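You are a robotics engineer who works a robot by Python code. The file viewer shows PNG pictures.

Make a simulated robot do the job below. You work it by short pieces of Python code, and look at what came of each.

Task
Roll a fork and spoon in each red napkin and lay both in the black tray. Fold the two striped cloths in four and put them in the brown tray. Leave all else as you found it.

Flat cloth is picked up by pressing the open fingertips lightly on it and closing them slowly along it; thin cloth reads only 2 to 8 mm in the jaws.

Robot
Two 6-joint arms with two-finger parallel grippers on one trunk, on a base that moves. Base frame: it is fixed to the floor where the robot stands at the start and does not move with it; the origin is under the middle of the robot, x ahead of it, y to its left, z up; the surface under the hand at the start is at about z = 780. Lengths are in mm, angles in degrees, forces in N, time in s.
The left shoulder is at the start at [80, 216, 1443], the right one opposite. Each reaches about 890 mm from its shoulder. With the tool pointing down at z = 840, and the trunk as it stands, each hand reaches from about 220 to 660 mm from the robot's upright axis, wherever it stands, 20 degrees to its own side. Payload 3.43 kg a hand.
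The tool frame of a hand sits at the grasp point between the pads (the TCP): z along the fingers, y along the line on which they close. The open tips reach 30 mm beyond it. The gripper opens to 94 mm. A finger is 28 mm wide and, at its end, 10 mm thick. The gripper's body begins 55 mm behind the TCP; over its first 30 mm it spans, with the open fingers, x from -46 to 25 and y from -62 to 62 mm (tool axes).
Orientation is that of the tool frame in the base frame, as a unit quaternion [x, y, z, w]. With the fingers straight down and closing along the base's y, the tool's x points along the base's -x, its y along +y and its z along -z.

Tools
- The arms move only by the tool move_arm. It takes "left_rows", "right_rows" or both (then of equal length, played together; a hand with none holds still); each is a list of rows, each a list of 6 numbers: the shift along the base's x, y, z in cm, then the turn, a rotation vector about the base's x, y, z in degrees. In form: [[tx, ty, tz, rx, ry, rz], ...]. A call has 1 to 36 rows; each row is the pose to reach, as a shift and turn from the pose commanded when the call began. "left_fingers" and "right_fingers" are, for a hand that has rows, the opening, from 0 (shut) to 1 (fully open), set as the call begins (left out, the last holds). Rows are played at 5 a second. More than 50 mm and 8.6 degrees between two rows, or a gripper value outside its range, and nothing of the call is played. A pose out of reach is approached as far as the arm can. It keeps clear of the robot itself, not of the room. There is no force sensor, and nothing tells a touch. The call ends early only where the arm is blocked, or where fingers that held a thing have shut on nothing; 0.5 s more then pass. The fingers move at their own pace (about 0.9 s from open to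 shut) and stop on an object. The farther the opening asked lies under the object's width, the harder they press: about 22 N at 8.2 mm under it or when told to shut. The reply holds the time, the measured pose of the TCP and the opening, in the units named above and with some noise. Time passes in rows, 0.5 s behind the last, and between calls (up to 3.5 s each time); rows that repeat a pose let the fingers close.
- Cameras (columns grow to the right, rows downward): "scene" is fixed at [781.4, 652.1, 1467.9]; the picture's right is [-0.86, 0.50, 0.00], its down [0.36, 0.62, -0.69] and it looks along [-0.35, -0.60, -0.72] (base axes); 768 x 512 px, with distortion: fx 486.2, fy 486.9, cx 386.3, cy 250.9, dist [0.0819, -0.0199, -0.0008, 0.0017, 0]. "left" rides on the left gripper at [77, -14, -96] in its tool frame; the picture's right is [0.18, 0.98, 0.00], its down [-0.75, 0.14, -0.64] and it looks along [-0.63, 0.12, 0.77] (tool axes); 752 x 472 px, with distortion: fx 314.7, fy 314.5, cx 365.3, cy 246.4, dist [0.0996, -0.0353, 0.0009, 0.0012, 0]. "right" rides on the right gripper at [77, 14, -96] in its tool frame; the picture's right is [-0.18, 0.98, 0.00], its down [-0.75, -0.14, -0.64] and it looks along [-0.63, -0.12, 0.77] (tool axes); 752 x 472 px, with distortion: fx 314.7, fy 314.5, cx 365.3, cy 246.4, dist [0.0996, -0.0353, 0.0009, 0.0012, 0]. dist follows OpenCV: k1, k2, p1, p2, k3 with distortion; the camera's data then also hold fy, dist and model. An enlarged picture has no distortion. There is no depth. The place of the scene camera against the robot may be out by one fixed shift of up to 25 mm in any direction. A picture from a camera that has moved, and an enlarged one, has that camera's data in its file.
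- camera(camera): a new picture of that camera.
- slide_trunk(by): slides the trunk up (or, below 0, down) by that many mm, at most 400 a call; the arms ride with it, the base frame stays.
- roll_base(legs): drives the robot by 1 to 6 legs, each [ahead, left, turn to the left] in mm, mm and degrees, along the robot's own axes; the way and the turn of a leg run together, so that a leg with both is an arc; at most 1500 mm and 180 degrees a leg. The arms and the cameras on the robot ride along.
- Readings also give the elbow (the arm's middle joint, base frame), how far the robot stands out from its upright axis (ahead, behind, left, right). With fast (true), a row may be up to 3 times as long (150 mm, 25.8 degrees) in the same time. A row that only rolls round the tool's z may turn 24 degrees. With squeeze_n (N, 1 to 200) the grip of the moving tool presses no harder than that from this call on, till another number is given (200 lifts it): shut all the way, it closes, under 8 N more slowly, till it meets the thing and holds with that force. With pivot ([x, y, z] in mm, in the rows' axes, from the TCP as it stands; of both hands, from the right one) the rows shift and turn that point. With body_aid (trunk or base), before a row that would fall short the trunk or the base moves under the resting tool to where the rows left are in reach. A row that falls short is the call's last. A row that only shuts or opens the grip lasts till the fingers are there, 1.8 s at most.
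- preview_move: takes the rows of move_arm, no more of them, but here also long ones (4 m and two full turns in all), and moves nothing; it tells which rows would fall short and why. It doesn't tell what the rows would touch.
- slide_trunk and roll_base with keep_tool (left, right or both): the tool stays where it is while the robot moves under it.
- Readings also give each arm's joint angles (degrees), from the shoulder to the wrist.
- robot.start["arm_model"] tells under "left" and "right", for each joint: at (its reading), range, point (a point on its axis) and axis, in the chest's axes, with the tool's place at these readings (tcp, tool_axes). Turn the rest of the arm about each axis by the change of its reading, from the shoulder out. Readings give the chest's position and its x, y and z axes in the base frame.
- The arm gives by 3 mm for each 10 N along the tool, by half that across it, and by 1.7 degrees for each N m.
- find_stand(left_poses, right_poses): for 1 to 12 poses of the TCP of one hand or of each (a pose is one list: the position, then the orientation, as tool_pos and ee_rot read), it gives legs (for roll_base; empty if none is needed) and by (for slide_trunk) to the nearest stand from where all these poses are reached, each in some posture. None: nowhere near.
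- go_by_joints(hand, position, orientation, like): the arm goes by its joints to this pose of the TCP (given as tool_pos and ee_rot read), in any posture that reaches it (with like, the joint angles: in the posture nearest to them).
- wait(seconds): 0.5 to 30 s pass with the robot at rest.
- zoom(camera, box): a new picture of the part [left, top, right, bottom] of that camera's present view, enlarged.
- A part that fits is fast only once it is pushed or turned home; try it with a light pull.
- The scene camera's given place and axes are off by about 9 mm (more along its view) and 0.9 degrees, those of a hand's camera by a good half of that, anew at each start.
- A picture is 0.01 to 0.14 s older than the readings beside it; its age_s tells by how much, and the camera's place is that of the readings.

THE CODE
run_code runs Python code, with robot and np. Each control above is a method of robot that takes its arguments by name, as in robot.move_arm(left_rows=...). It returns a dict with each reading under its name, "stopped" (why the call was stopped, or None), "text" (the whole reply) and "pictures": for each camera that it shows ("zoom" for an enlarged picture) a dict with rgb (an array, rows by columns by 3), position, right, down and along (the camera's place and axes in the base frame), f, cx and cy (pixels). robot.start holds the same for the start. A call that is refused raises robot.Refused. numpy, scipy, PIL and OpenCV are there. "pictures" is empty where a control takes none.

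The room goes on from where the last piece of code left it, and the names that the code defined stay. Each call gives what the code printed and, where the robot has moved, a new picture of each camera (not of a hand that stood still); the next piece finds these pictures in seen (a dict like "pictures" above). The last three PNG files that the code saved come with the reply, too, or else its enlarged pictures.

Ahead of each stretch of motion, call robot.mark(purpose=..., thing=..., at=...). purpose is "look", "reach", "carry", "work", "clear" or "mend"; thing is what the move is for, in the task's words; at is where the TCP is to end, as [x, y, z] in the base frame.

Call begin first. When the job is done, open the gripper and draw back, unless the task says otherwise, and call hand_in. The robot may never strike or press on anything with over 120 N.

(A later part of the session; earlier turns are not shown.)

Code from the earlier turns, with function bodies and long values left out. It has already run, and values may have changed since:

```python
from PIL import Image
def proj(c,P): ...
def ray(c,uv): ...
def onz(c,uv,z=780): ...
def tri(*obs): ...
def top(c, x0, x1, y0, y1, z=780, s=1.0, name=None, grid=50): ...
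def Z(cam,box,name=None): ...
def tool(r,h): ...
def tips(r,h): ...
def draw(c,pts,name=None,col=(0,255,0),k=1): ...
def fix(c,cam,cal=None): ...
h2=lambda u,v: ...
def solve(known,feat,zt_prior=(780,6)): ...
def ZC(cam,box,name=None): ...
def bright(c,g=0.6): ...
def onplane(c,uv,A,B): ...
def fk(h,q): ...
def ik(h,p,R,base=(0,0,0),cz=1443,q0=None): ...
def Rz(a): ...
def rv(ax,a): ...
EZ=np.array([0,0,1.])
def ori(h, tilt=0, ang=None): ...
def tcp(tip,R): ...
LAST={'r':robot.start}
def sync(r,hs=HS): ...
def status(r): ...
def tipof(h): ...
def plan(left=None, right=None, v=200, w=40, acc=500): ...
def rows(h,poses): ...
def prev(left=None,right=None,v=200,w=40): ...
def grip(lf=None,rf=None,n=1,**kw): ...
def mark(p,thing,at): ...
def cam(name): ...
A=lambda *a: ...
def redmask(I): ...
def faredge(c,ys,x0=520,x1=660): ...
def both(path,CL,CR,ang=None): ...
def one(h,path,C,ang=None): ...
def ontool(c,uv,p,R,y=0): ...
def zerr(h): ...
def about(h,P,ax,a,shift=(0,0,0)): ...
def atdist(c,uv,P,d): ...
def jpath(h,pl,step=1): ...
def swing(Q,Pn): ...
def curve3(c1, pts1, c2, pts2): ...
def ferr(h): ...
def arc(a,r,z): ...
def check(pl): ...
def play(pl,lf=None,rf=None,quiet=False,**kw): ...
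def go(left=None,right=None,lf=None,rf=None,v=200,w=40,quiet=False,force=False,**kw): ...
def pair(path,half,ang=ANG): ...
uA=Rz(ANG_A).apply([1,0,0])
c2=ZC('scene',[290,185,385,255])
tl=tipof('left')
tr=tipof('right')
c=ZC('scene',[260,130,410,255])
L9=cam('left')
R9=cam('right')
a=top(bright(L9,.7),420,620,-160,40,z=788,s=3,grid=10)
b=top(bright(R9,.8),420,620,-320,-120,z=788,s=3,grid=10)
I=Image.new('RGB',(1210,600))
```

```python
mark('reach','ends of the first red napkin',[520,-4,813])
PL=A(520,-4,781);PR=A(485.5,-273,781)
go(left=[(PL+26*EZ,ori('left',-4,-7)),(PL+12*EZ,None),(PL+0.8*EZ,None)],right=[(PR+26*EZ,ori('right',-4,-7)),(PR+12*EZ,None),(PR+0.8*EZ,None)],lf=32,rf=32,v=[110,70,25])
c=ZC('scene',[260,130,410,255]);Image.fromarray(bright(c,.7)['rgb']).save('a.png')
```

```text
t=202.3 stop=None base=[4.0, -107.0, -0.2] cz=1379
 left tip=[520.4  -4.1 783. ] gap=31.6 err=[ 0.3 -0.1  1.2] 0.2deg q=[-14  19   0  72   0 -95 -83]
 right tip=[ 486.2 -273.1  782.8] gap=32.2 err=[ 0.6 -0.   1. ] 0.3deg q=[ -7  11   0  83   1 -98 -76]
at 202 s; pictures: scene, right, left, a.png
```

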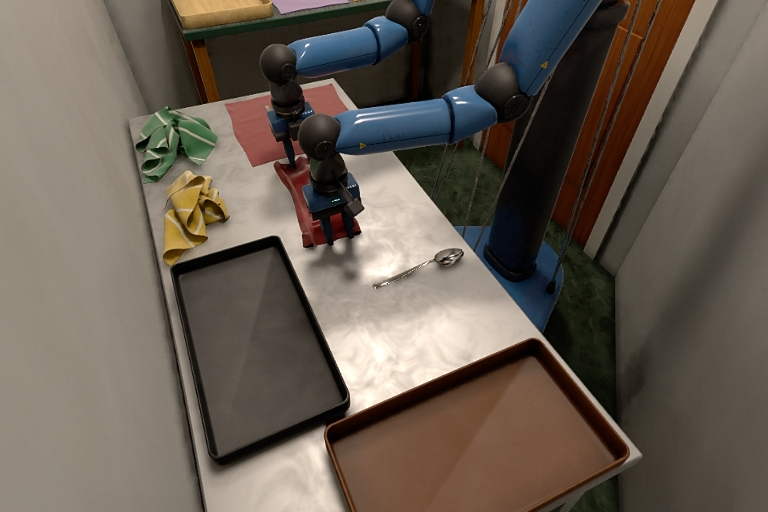

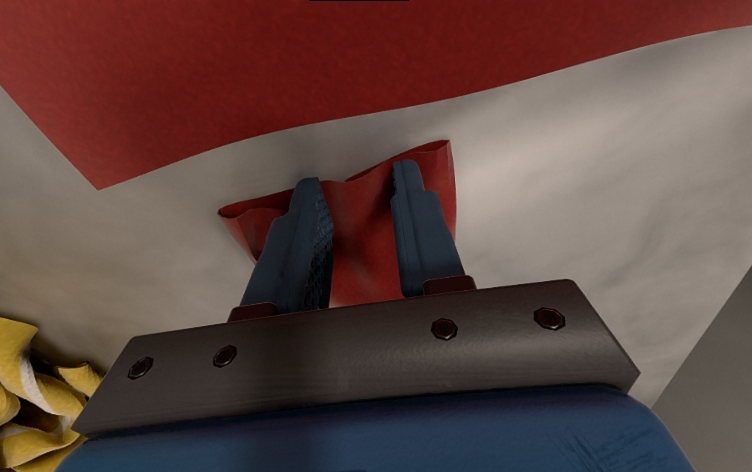

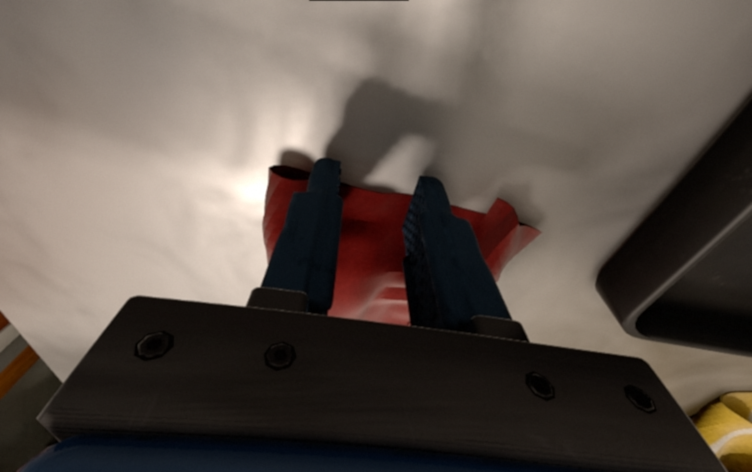

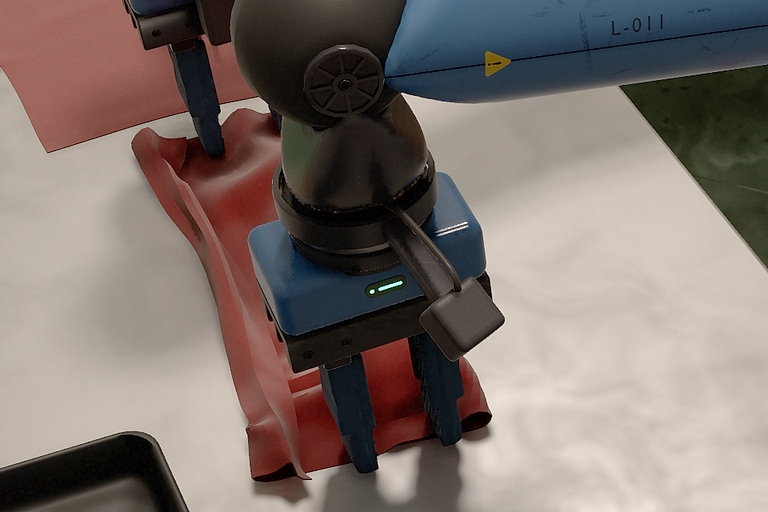

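```python
mark('work','roll the first red napkin',PL-12*uA+58*EZ)
grip(lf=0,rf=0,squeeze_n=20)
go(left=[(PL-10*uA+26*EZ,ori('left',6,-7))],right=[(PR-10*uA+26*EZ,ori('right',6,-7))],v=50,squeeze_n=200)
c=ZC('scene',[270,130,410,255]);Image.fromarray(bright(c,.7)['rgb']).save('a.png')
c3=ZC('left',[270,90,520,250]);Image.fromarray(bright(c3,.6)['rgb']).save('b.png')
c4=ZC('right',[230,90,480,250]);Image.fromarray(bright(c4,.6)['rgb']).save('c.png')
```

```text
t=207.4 stop=None base=[4.0, -107.0, -0.2] cz=1379
 left tip=[519.9  -4.  782.6] gap=1.8 err=[-0.1 -0.   0.8] 0.1deg q=[-14  19   0  72   0 -95 -83]
 right tip=[ 486.7 -272.7  782.5] gap=4.0 err=[1.  0.3 0.7] 0.4deg q=[ -7  11   0  83   1 -98 -76]
t=209.0 stop=None base=[4.0, -107.0, -0.2] cz=1379
 left tip=[510.3  -3.3 806.7] gap=1.8 err=[ 0.2 -0.7 -0.3] 0.2deg q=[-15  10   0  89  -1 -93 -82]
 right tip=[ 476.8 -271.7  806.7] gap=3.8 err=[ 1.3 -0.2 -0.2] 0.5deg q=[ -9   3   0  97  -2 -95 -75]
at 209 s; pictures: scene, right, left, a.png, b.png, c.png
```

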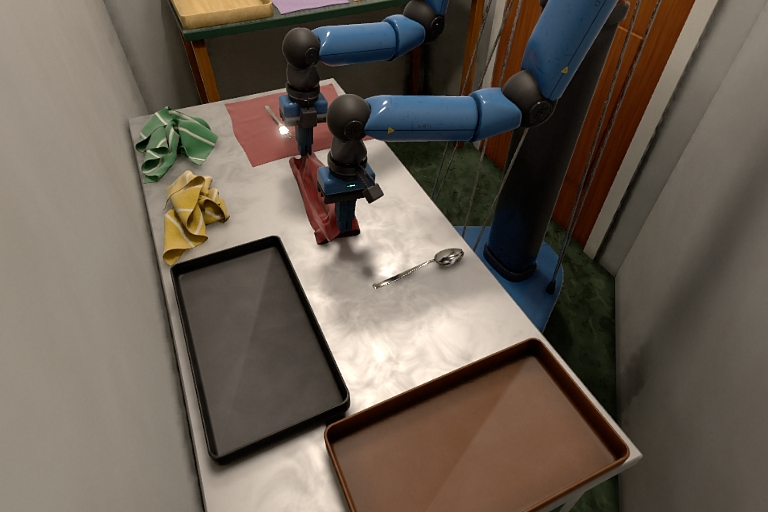

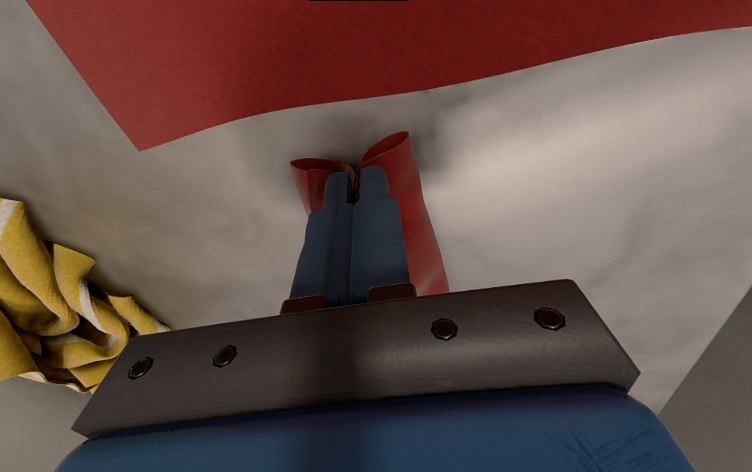

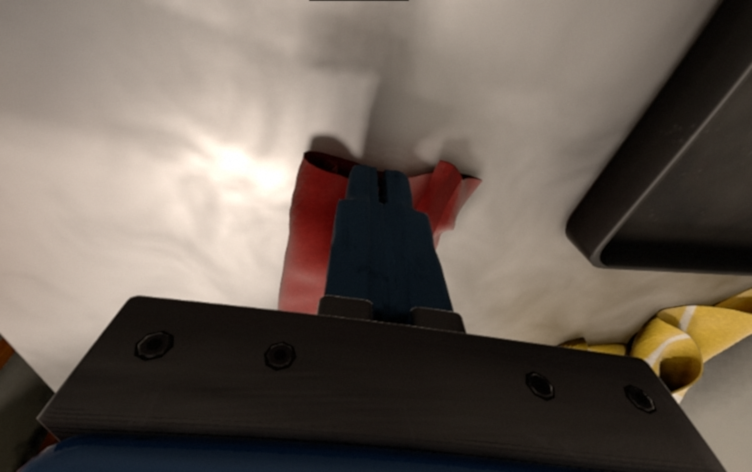

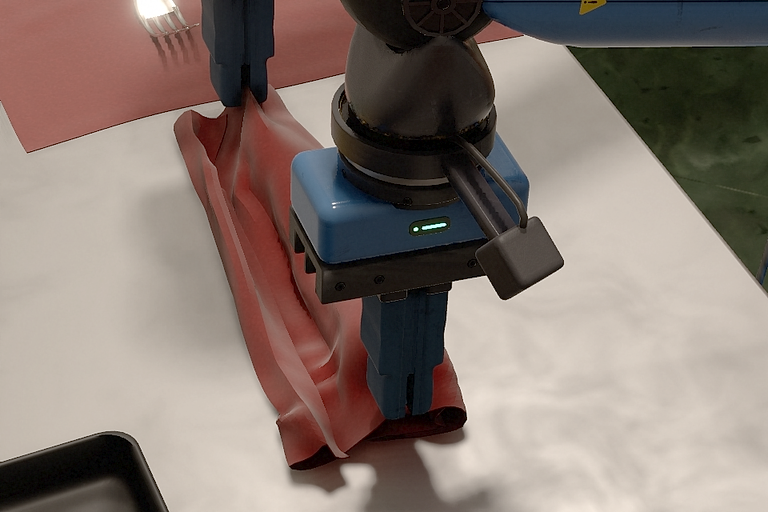

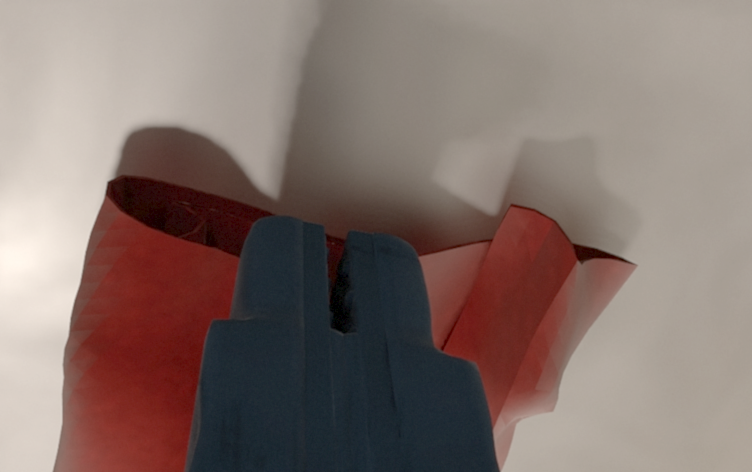

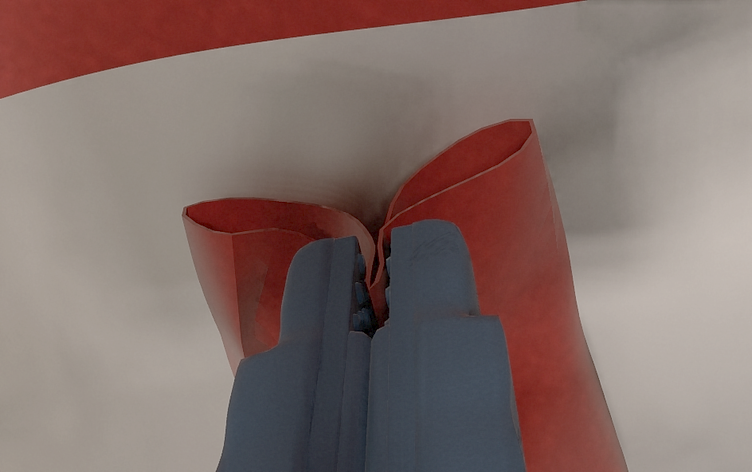

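```python
mark('mend','left end of the first red napkin',[521,-10,812])
go(left=[(PL+2*uA+5*EZ,ori('left',-5,-7))],right=[(PR-4*uA+12*EZ,ori('right',2,-7))],v=50)
PL=A(521.5,-11,781)
go(left=[(PL+12*EZ,ori('left',-6,-7)),(PL+12*EZ,None)],lf=40,v=25)
c=ZC('scene',[290,190,380,255]);Image.fromarray(bright(c,.6)['rgb']).save('a.png')
c3=ZC('left',[250,110,520,280]);Image.fromarray(bright(c3,.6)['rgb']).save('b.png')
```

```text
t=210.7 stop=None base=[4.0, -107.0, -0.2] cz=1379
 left tip=[522.2  -4.3 786.3] gap=1.8 err=[ 0.1 -0.1  0.3] 0.3deg q=[-14  20   0  72   0 -96 -83]
 right tip=[ 481.9 -272.8  792.4] gap=3.8 err=[ 0.4 -0.5 -0.6] 0.4deg q=[ -8   6   0  91   0 -96 -76]
t=211.9 stop=None base=[4.0, -107.0, -0.2] cz=1379
 left tip=[521.4 -11.2 793.1] gap=39.8 err=[-0.1 -0.2  0.1] 0.2deg q=[-14  20   0  72   1 -98 -82]
 right tip=[ 481.9 -272.8  792.3] gap=3.8 err=[ 0.4 -0.5 -0.7] 0.4deg q=[ -8   6   0  91   0 -96 -76]
at 212 s; pictures: scene, right, left, a.png, b.png
```

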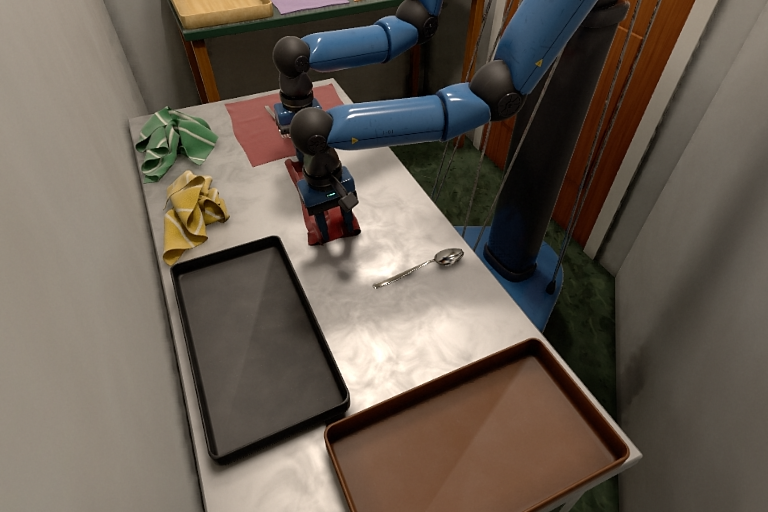

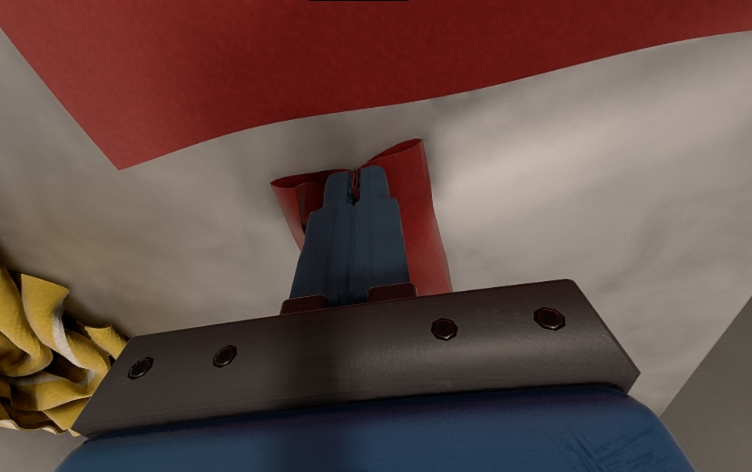

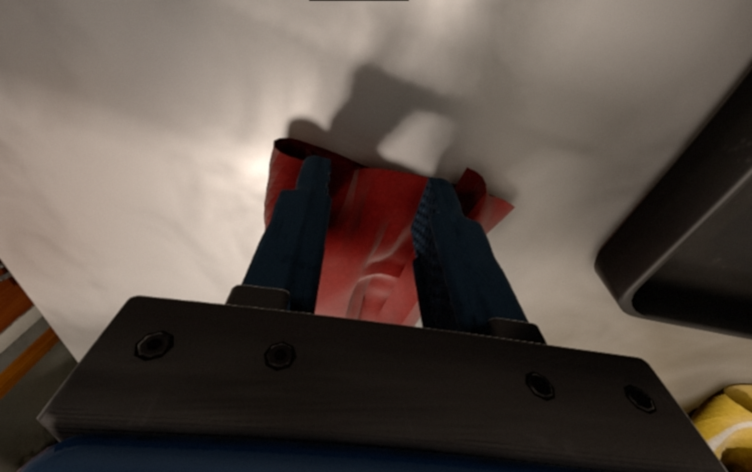

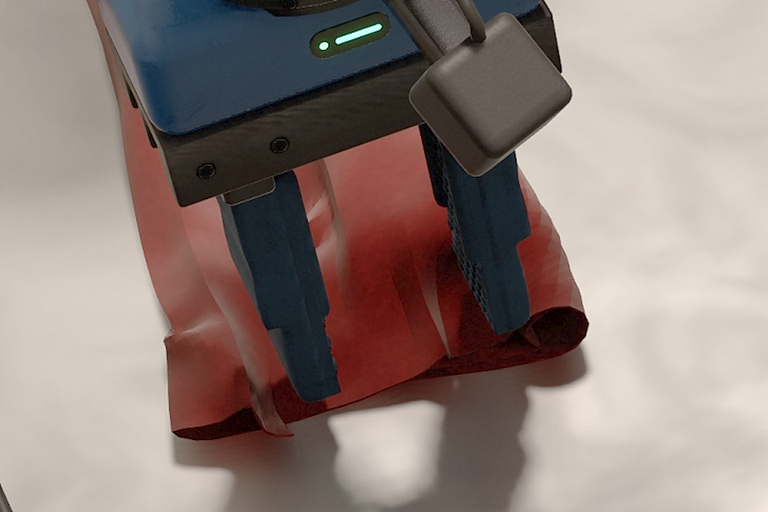

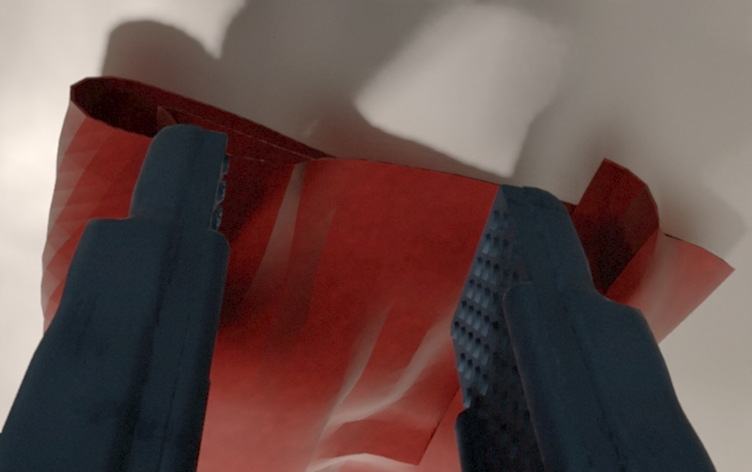

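```python
s=cam('scene');l=cam('left');r_=cam('right')
Image.fromarray(s['rgb']).resize((1536,1024),Image.LANCZOS).save('s.png')
Image.fromarray(l['rgb']).resize((1504,944),Image.LANCZOS).save('l.png')
Image.fromarray(r_['rgb']).resize((1504,944),Image.LANCZOS).save('r.png')
status(LAST['r'])
```

```text
t=211.9 stop=None base=[4.0, -107.0, -0.2] cz=1379
 left tip=[521.4 -11.2 793.1] gap=39.8 err=[-0.1 -0.2  0.1] 0.2deg q=[-14  20   0  72   1 -98 -82]
 right tip=[ 481.9 -272.8  792.3] gap=3.8 err=[ 0.4 -0.5 -0.7] 0.4deg q=[ -8   6   0  91   0 -96 -76]
at 212 s; pictures: s.png, l.png, r.png
```

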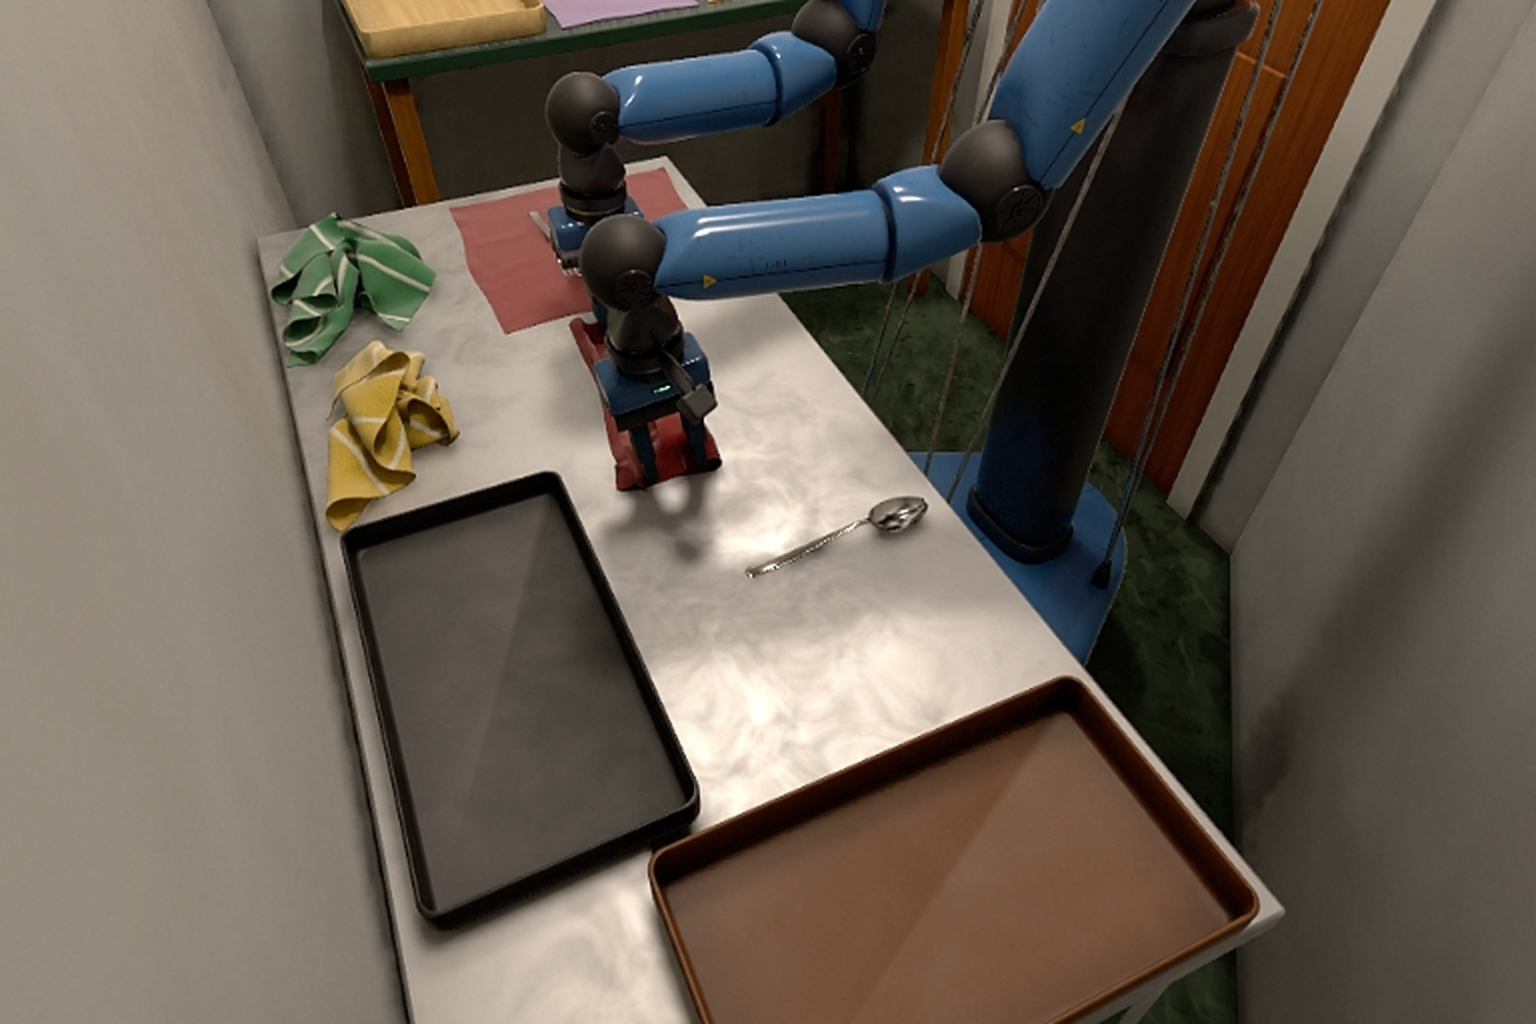

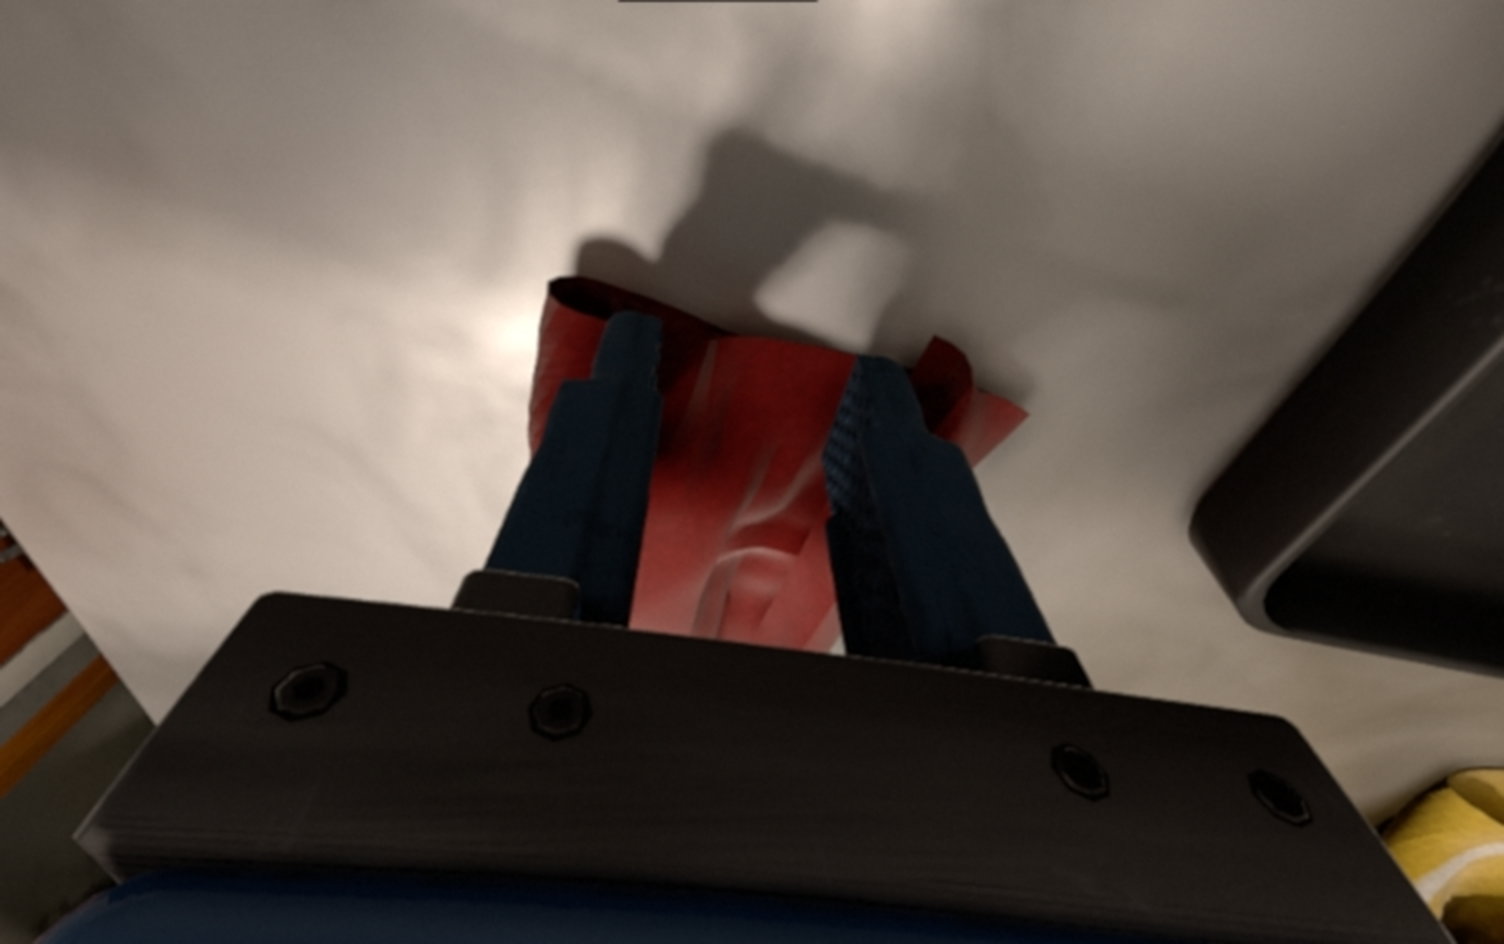

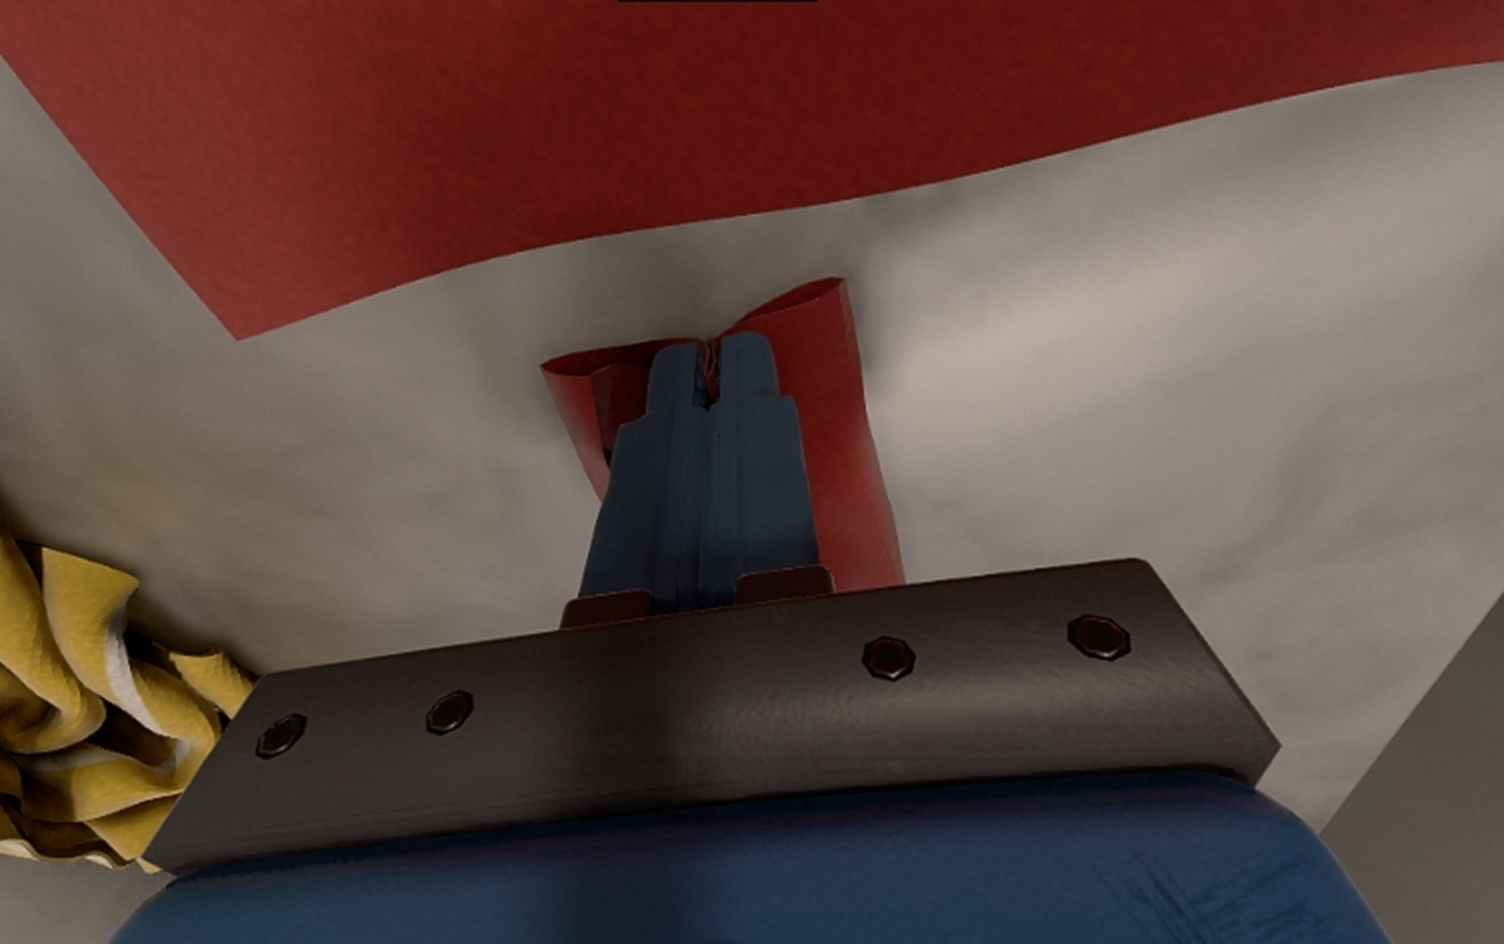

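```python
mark('reach','red napkin',tcp(A(521.5,-11,780.7),ori('left',-6,-7)))
go(left=[(A(521.5,-11,780.7),ori('left',-6,-7))],v=40)
print(zerr('left'))
```

```text
t=213.0 stop=None base=[3.9, -107.0, -0.2] cz=1379
 left tip=[522.3 -11.4 784. ] gap=39.6 err=[ 0.6 -0.4  3.4] 0.4deg q=[-14  21   0  70   1 -96 -82]
 right tip=[ 481.3 -272.9  792.7] gap=3.8 err=[-0.3 -0.6 -0.3] 0.3deg q=[ -8   6   0  91   0 -96 -76]
3.3643431389517673
at 213 s; pictures: scene, left
```

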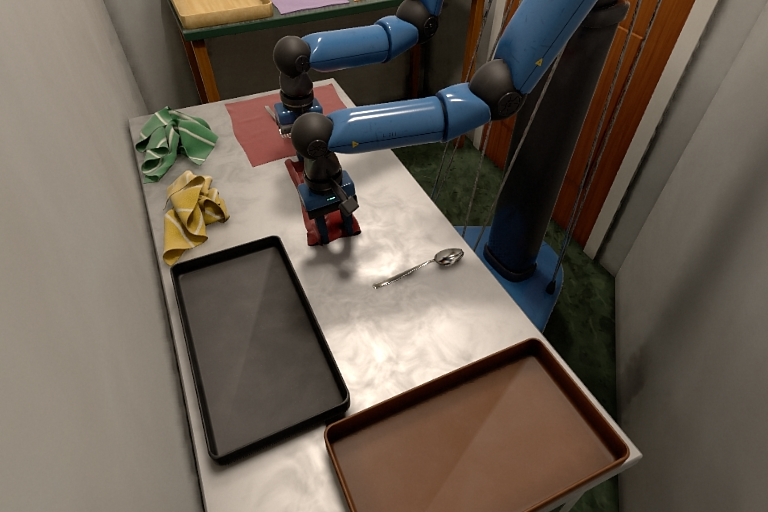

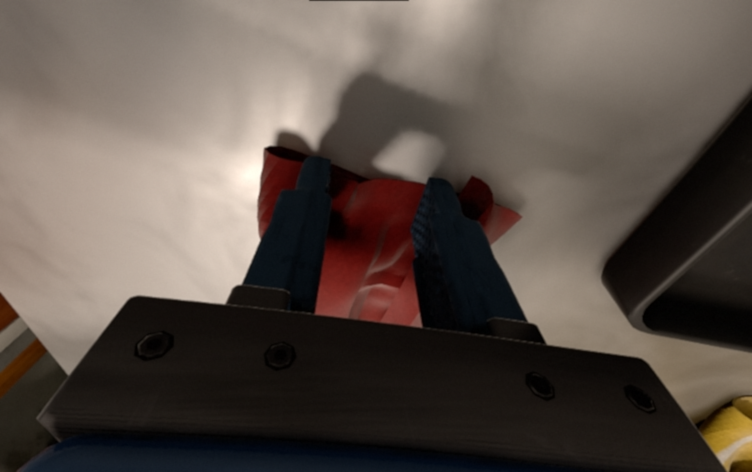

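```python
grip(lf=0,squeeze_n=20)
print(zerr('left'))
c=ZC('left',[240,100,540,290],'z.png')
```

```text
t=218.2 stop=None base=[4.0, -107.0, -0.2] cz=1379
 left tip=[522.6 -11.4 782.6] gap=6.5 err=[ 1.  -0.3  1.9] 0.3deg q=[-14  21   0  69   1 -96 -82]
 right tip=[ 481.7 -272.8  792.5] gap=3.8 err=[ 0.2 -0.5 -0.5] 0.4deg q=[ -8   6   0  91   0 -96 -76]
1.8643431389517673
at 218 s; pictures: scene, left, z.png
```

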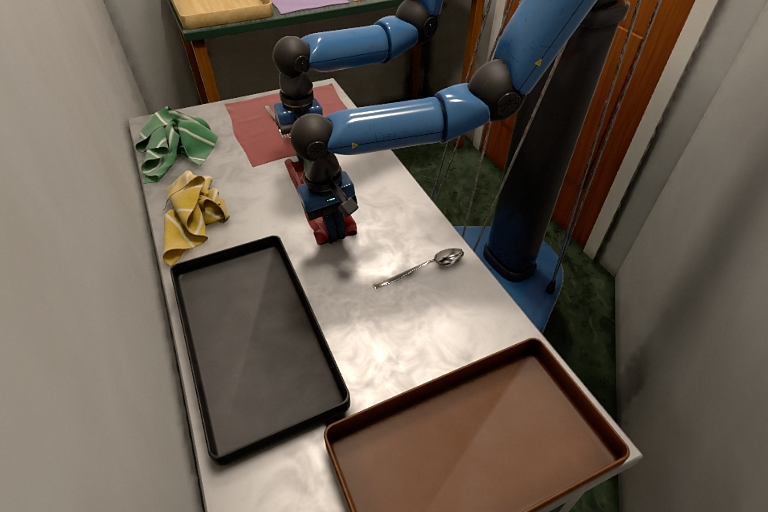

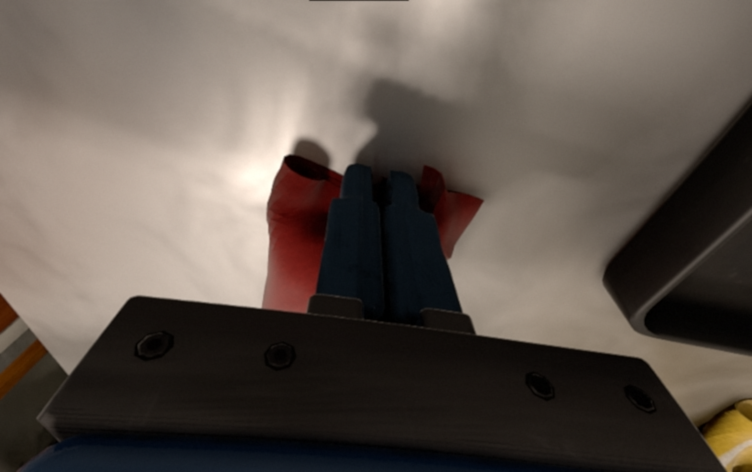

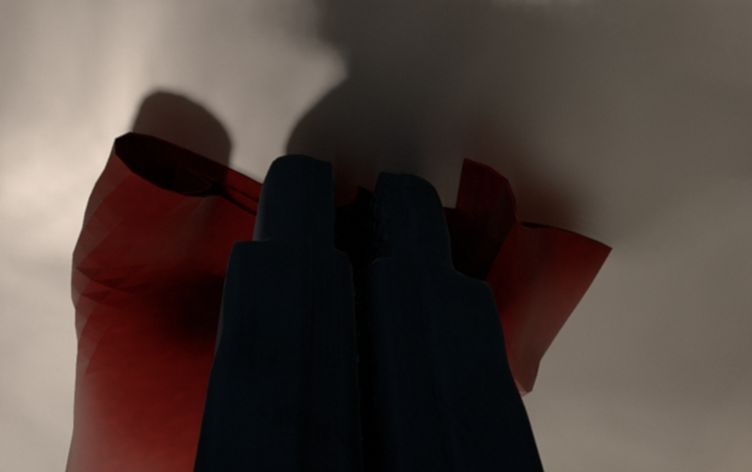

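```python
mark('carry','red napkin',tcp(A(520,-11,812),ori('left',0,-7)))
go(left=[(A(519,-11.5,812),ori('left',0,-7))],right=[(A(483,-273,812),ori('right',0,-7))],v=50,squeeze_n=200)
c=ZC('scene',[230,130,410,270],'z.png')
```

```text
t=219.7 stop=None base=[4.0, -107.0, -0.2] cz=1379
 left tip=[519.5 -11.6 812.3] gap=3.0 err=[ 0.5 -0.1  0.3] 0.2deg q=[-15  16   0  82   0 -98 -82]
 right tip=[ 483.5 -273.7  811.2] gap=3.8 err=[ 0.5 -0.7 -0.8] 0.4deg q=[  -7    8    0   92    0 -100  -76]
at 220 s; pictures: scene, right, left, z.png
```

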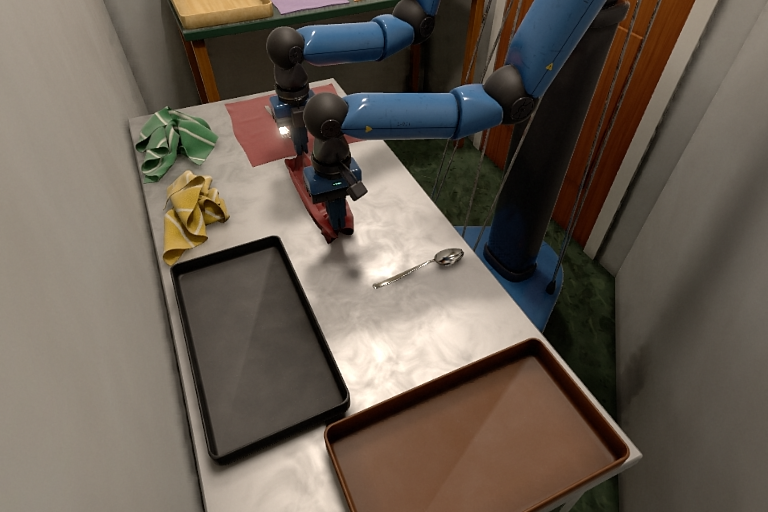

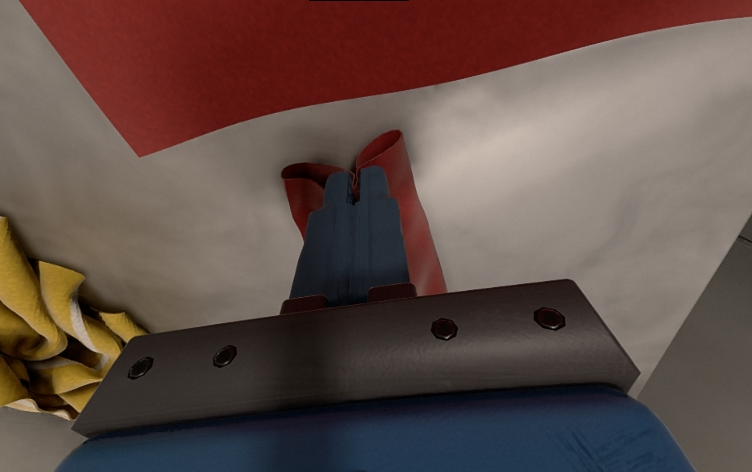

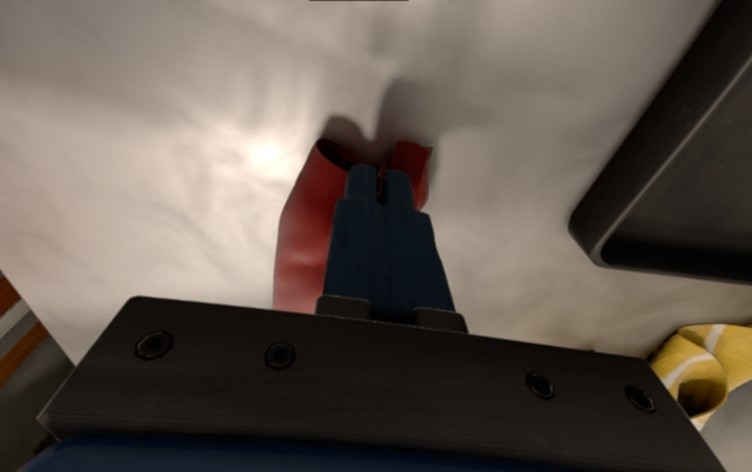

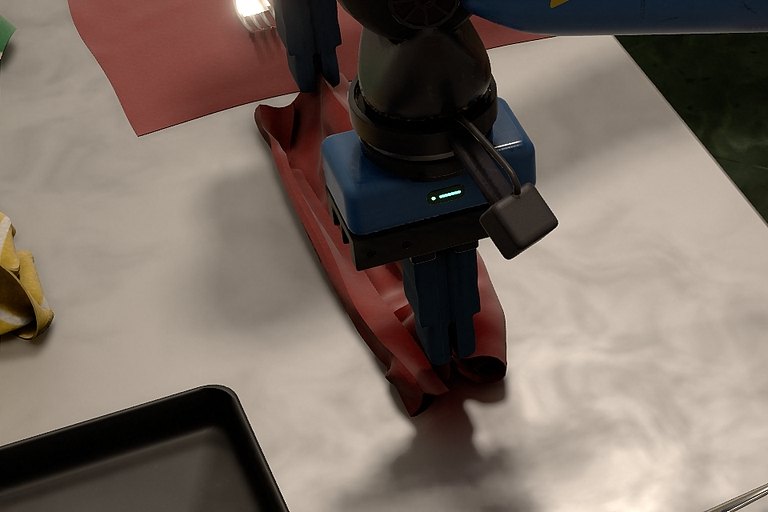

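```python
c=ZC('left',[290,115,450,215]);Image.fromarray(bright(c,2.0)['rgb'] if isinstance(bright(c,2.0),dict) else np.array(bright(c,2.0))).save('z1.png')
c=ZC('right',[270,115,430,215]);Image.fromarray(bright(c,1.6)['rgb'] if isinstance(bright(c,1.6),dict) else np.array(bright(c,1.6))).save('z2.png')
```

```text
at 220 s; pictures: z1.png, z2.png
```

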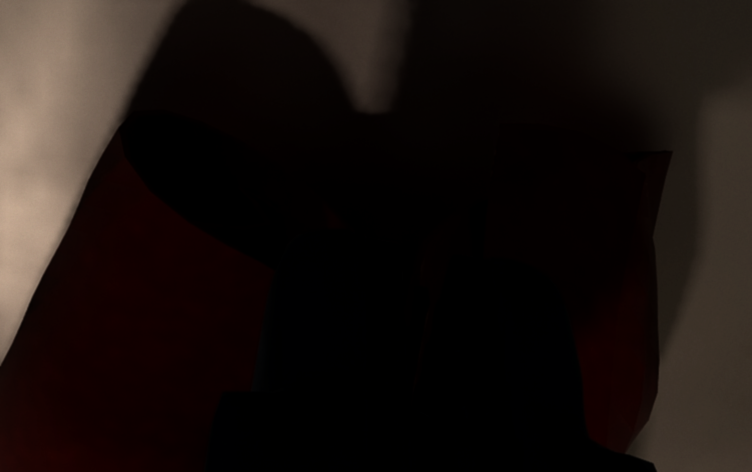

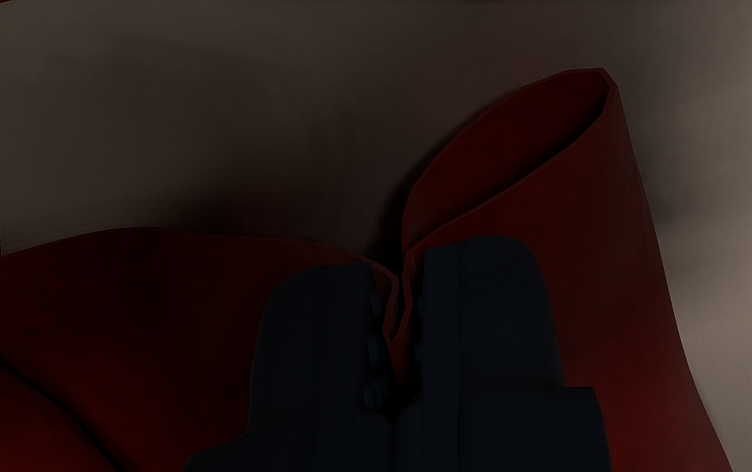

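```python
c=ZC('left',[290,115,450,215]);Image.fromarray(bright(c,0.5)['rgb']).save('z1.png')
c=ZC('scene',[280,170,380,260]);Image.fromarray(bright(c,0.6)['rgb']).save('z2.png')
```

```text
at 220 s; pictures: z1.png, z2.png
```

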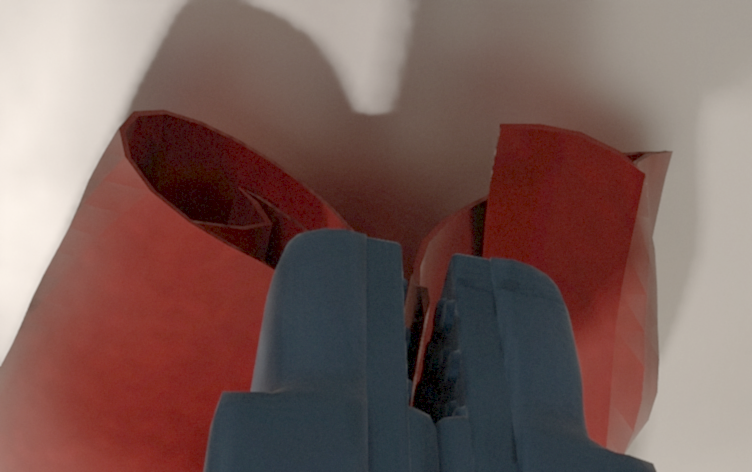

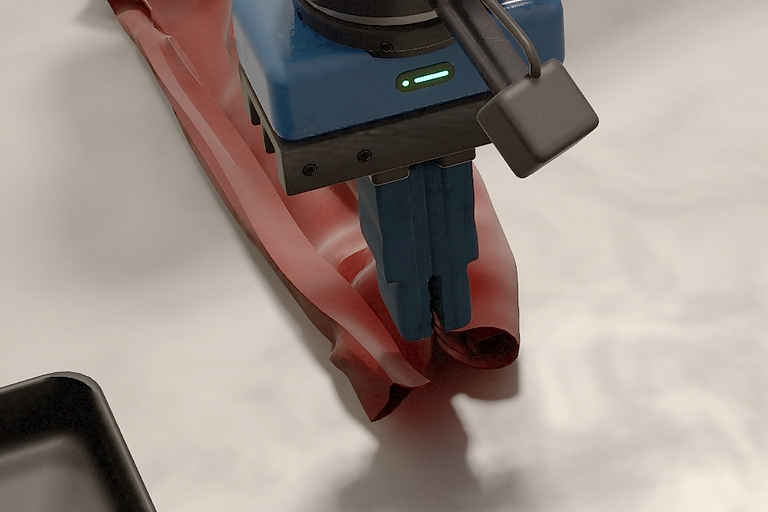

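```python
mark('carry','red napkin',tcp(A(508,-10,855),ori('left',8,-7)))
go(left=[(A(508,-10,855),ori('left',8,-7))],right=[(A(473,-272,855),ori('right',8,-7))],v=60)
c=ZC('scene',[230,120,410,270]);Image.fromarray(bright(c,0.7)['rgb']).save('z.png')
```

```text
t=222.3 stop=None base=[4.0, -107.0, -0.2] cz=1379
 left tip=[508.6 -10.1 854.6] gap=3.0 err=[ 0.5 -0.2 -0.4] 0.3deg q=[ -16   10    0   98   -2 -100  -81]
 right tip=[ 474.1 -272.   854.3] gap=3.8 err=[ 1.3  0.1 -0.7] 0.6deg q=[  -9    3    0  106   -2 -102  -75]
at 222 s; pictures: scene, right, left, z.png
```

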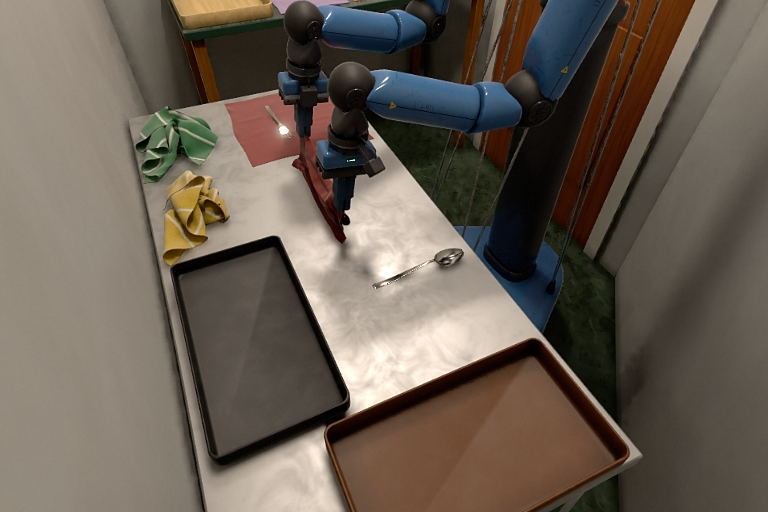

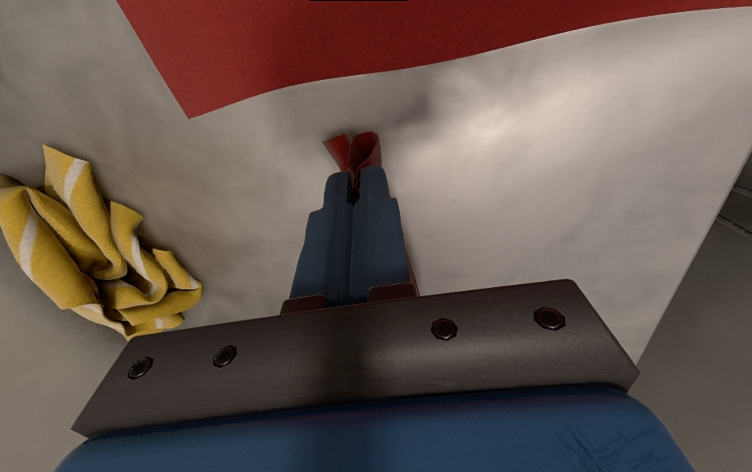

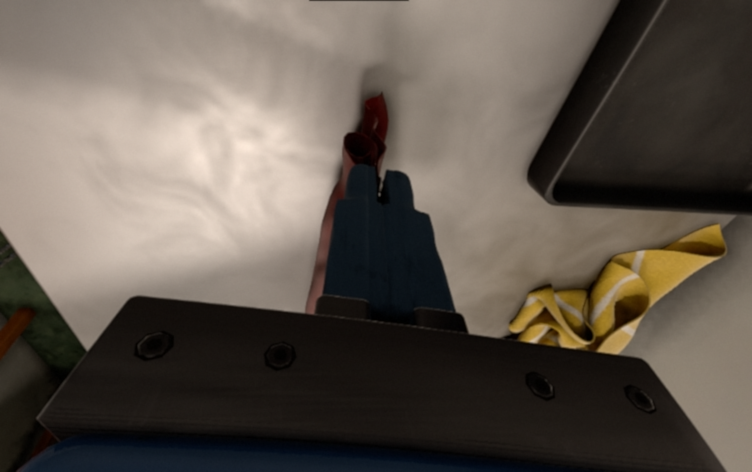

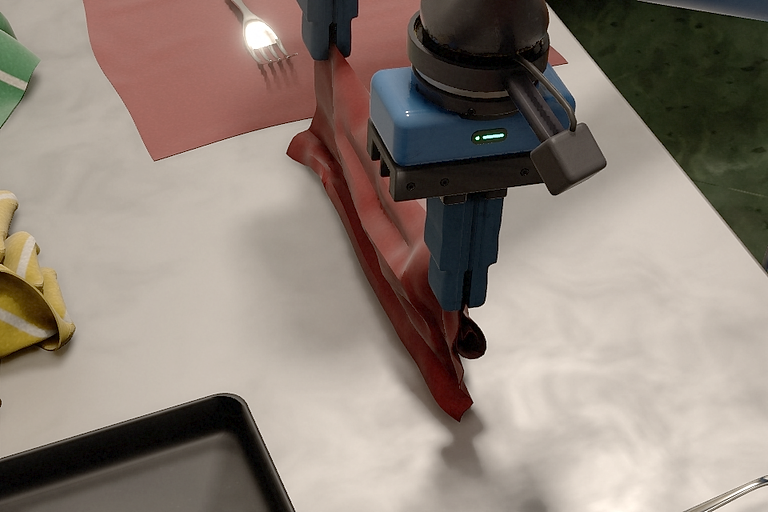

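```python
s=ZC('scene',[150,215,370,475])
top(s,600,900,-100,370,z=810,s=2.2,name='t1.png')
top(s,600,900,-100,370,z=784,s=2.2,name='t2.png')
half=np.linalg.norm(tipof('left')-tipof('right'))/2;print(half)
pl=plan(**pair([(500,-138,915,12),(640,0,940,22),(800,122,915,30),(812,122,860,30),(800,123,825,33),(760,127,796,38)],half,-5.2),v=[120,200,200,100,70,70])
print(check(pl));jpath('left',pl,3);jpath('right',pl,3)
```

```text
132.16372422113415
(False, 'left hand would fall short: row 15, 16, 17, 18, 19, 20, 21, 22, 23, 24, 25 (row 15: the arm is stretched; short by 15.0 mm and 0.0 degrees; the last pose is in reach with the trunk moved by -150.0 mm; with body_aid the robot looks for a place from which the rows are in reach)\nright hand would fall short: row 14, 15, 16, 17, 18, 19, 20, 21, 22, 23, 24, 25 (row 14: the arm is stretched; short by 34.0 mm and 1.0 degrees; the last pose is in reach with the trunk moved by -300.0 mm; with body_aid the robot looks for a place from which the rows are in reach)')
left [504.  -9. 889.] [ -16   10    0   99   -1 -100  -81] 0.0
left [507.  -5. 946.] [ -16   10    0  108   -2 -106  -81] 0.0
left [584.  77. 965.] [ -3  17   0 101   1 -99 -92] 0.0
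left [668. 157. 967.] [   7   27    0   84    5  -88 -101] 0.0
left [759. 231. 955.] [  13   44    0   52    9  -68 -109] 0.0
left [807. 255. 908.] [  14   59    0   12   14  -41 -117] 20.2
left [802. 256. 861.] [  14   55    0   12   16  -34 -119] 33.4
left [775. 258. 830.] [  16   51    0   13   23  -29 -127] 23.4
left [754. 260. 820.] [  17   49    0   12   28  -27 -133] 11.7
left [754. 260. 820.] [  17   49    0   12   28  -27 -133] 11.7
right [ 469. -271.  889.] [  -9    3    0  107   -2 -102  -75] 0.0
right [ 484. -268.  946.] [ -10    5    0  114   -3 -108  -76] 0.0
right [ 562. -186.  965.] [ -19   17    0  101   -8 -101  -68] 0.0
right [ 644. -107.  967.] [-25  31   0  77 -12 -88 -61] 0.0
right [735. -32. 955.] [-28  57   0  26 -18 -60 -50] 0.0
right [783.  -8. 908.] [-28  60   0  12 -21 -41 -46] 50.3
right [778.  -8. 861.] [-28  56   0  12 -24 -35 -43] 63.9
right [751.  -5. 830.] [-30  52   0  12 -31 -32 -35] 57.0
right [730.  -3. 820.] [-31  51   0  12 -36 -31 -29] 47.7
right [730.  -3. 820.] [-31  51   0  12 -36 -31 -29] 47.7
at 223 s; pictures: scene, t1.png, t2.png
```

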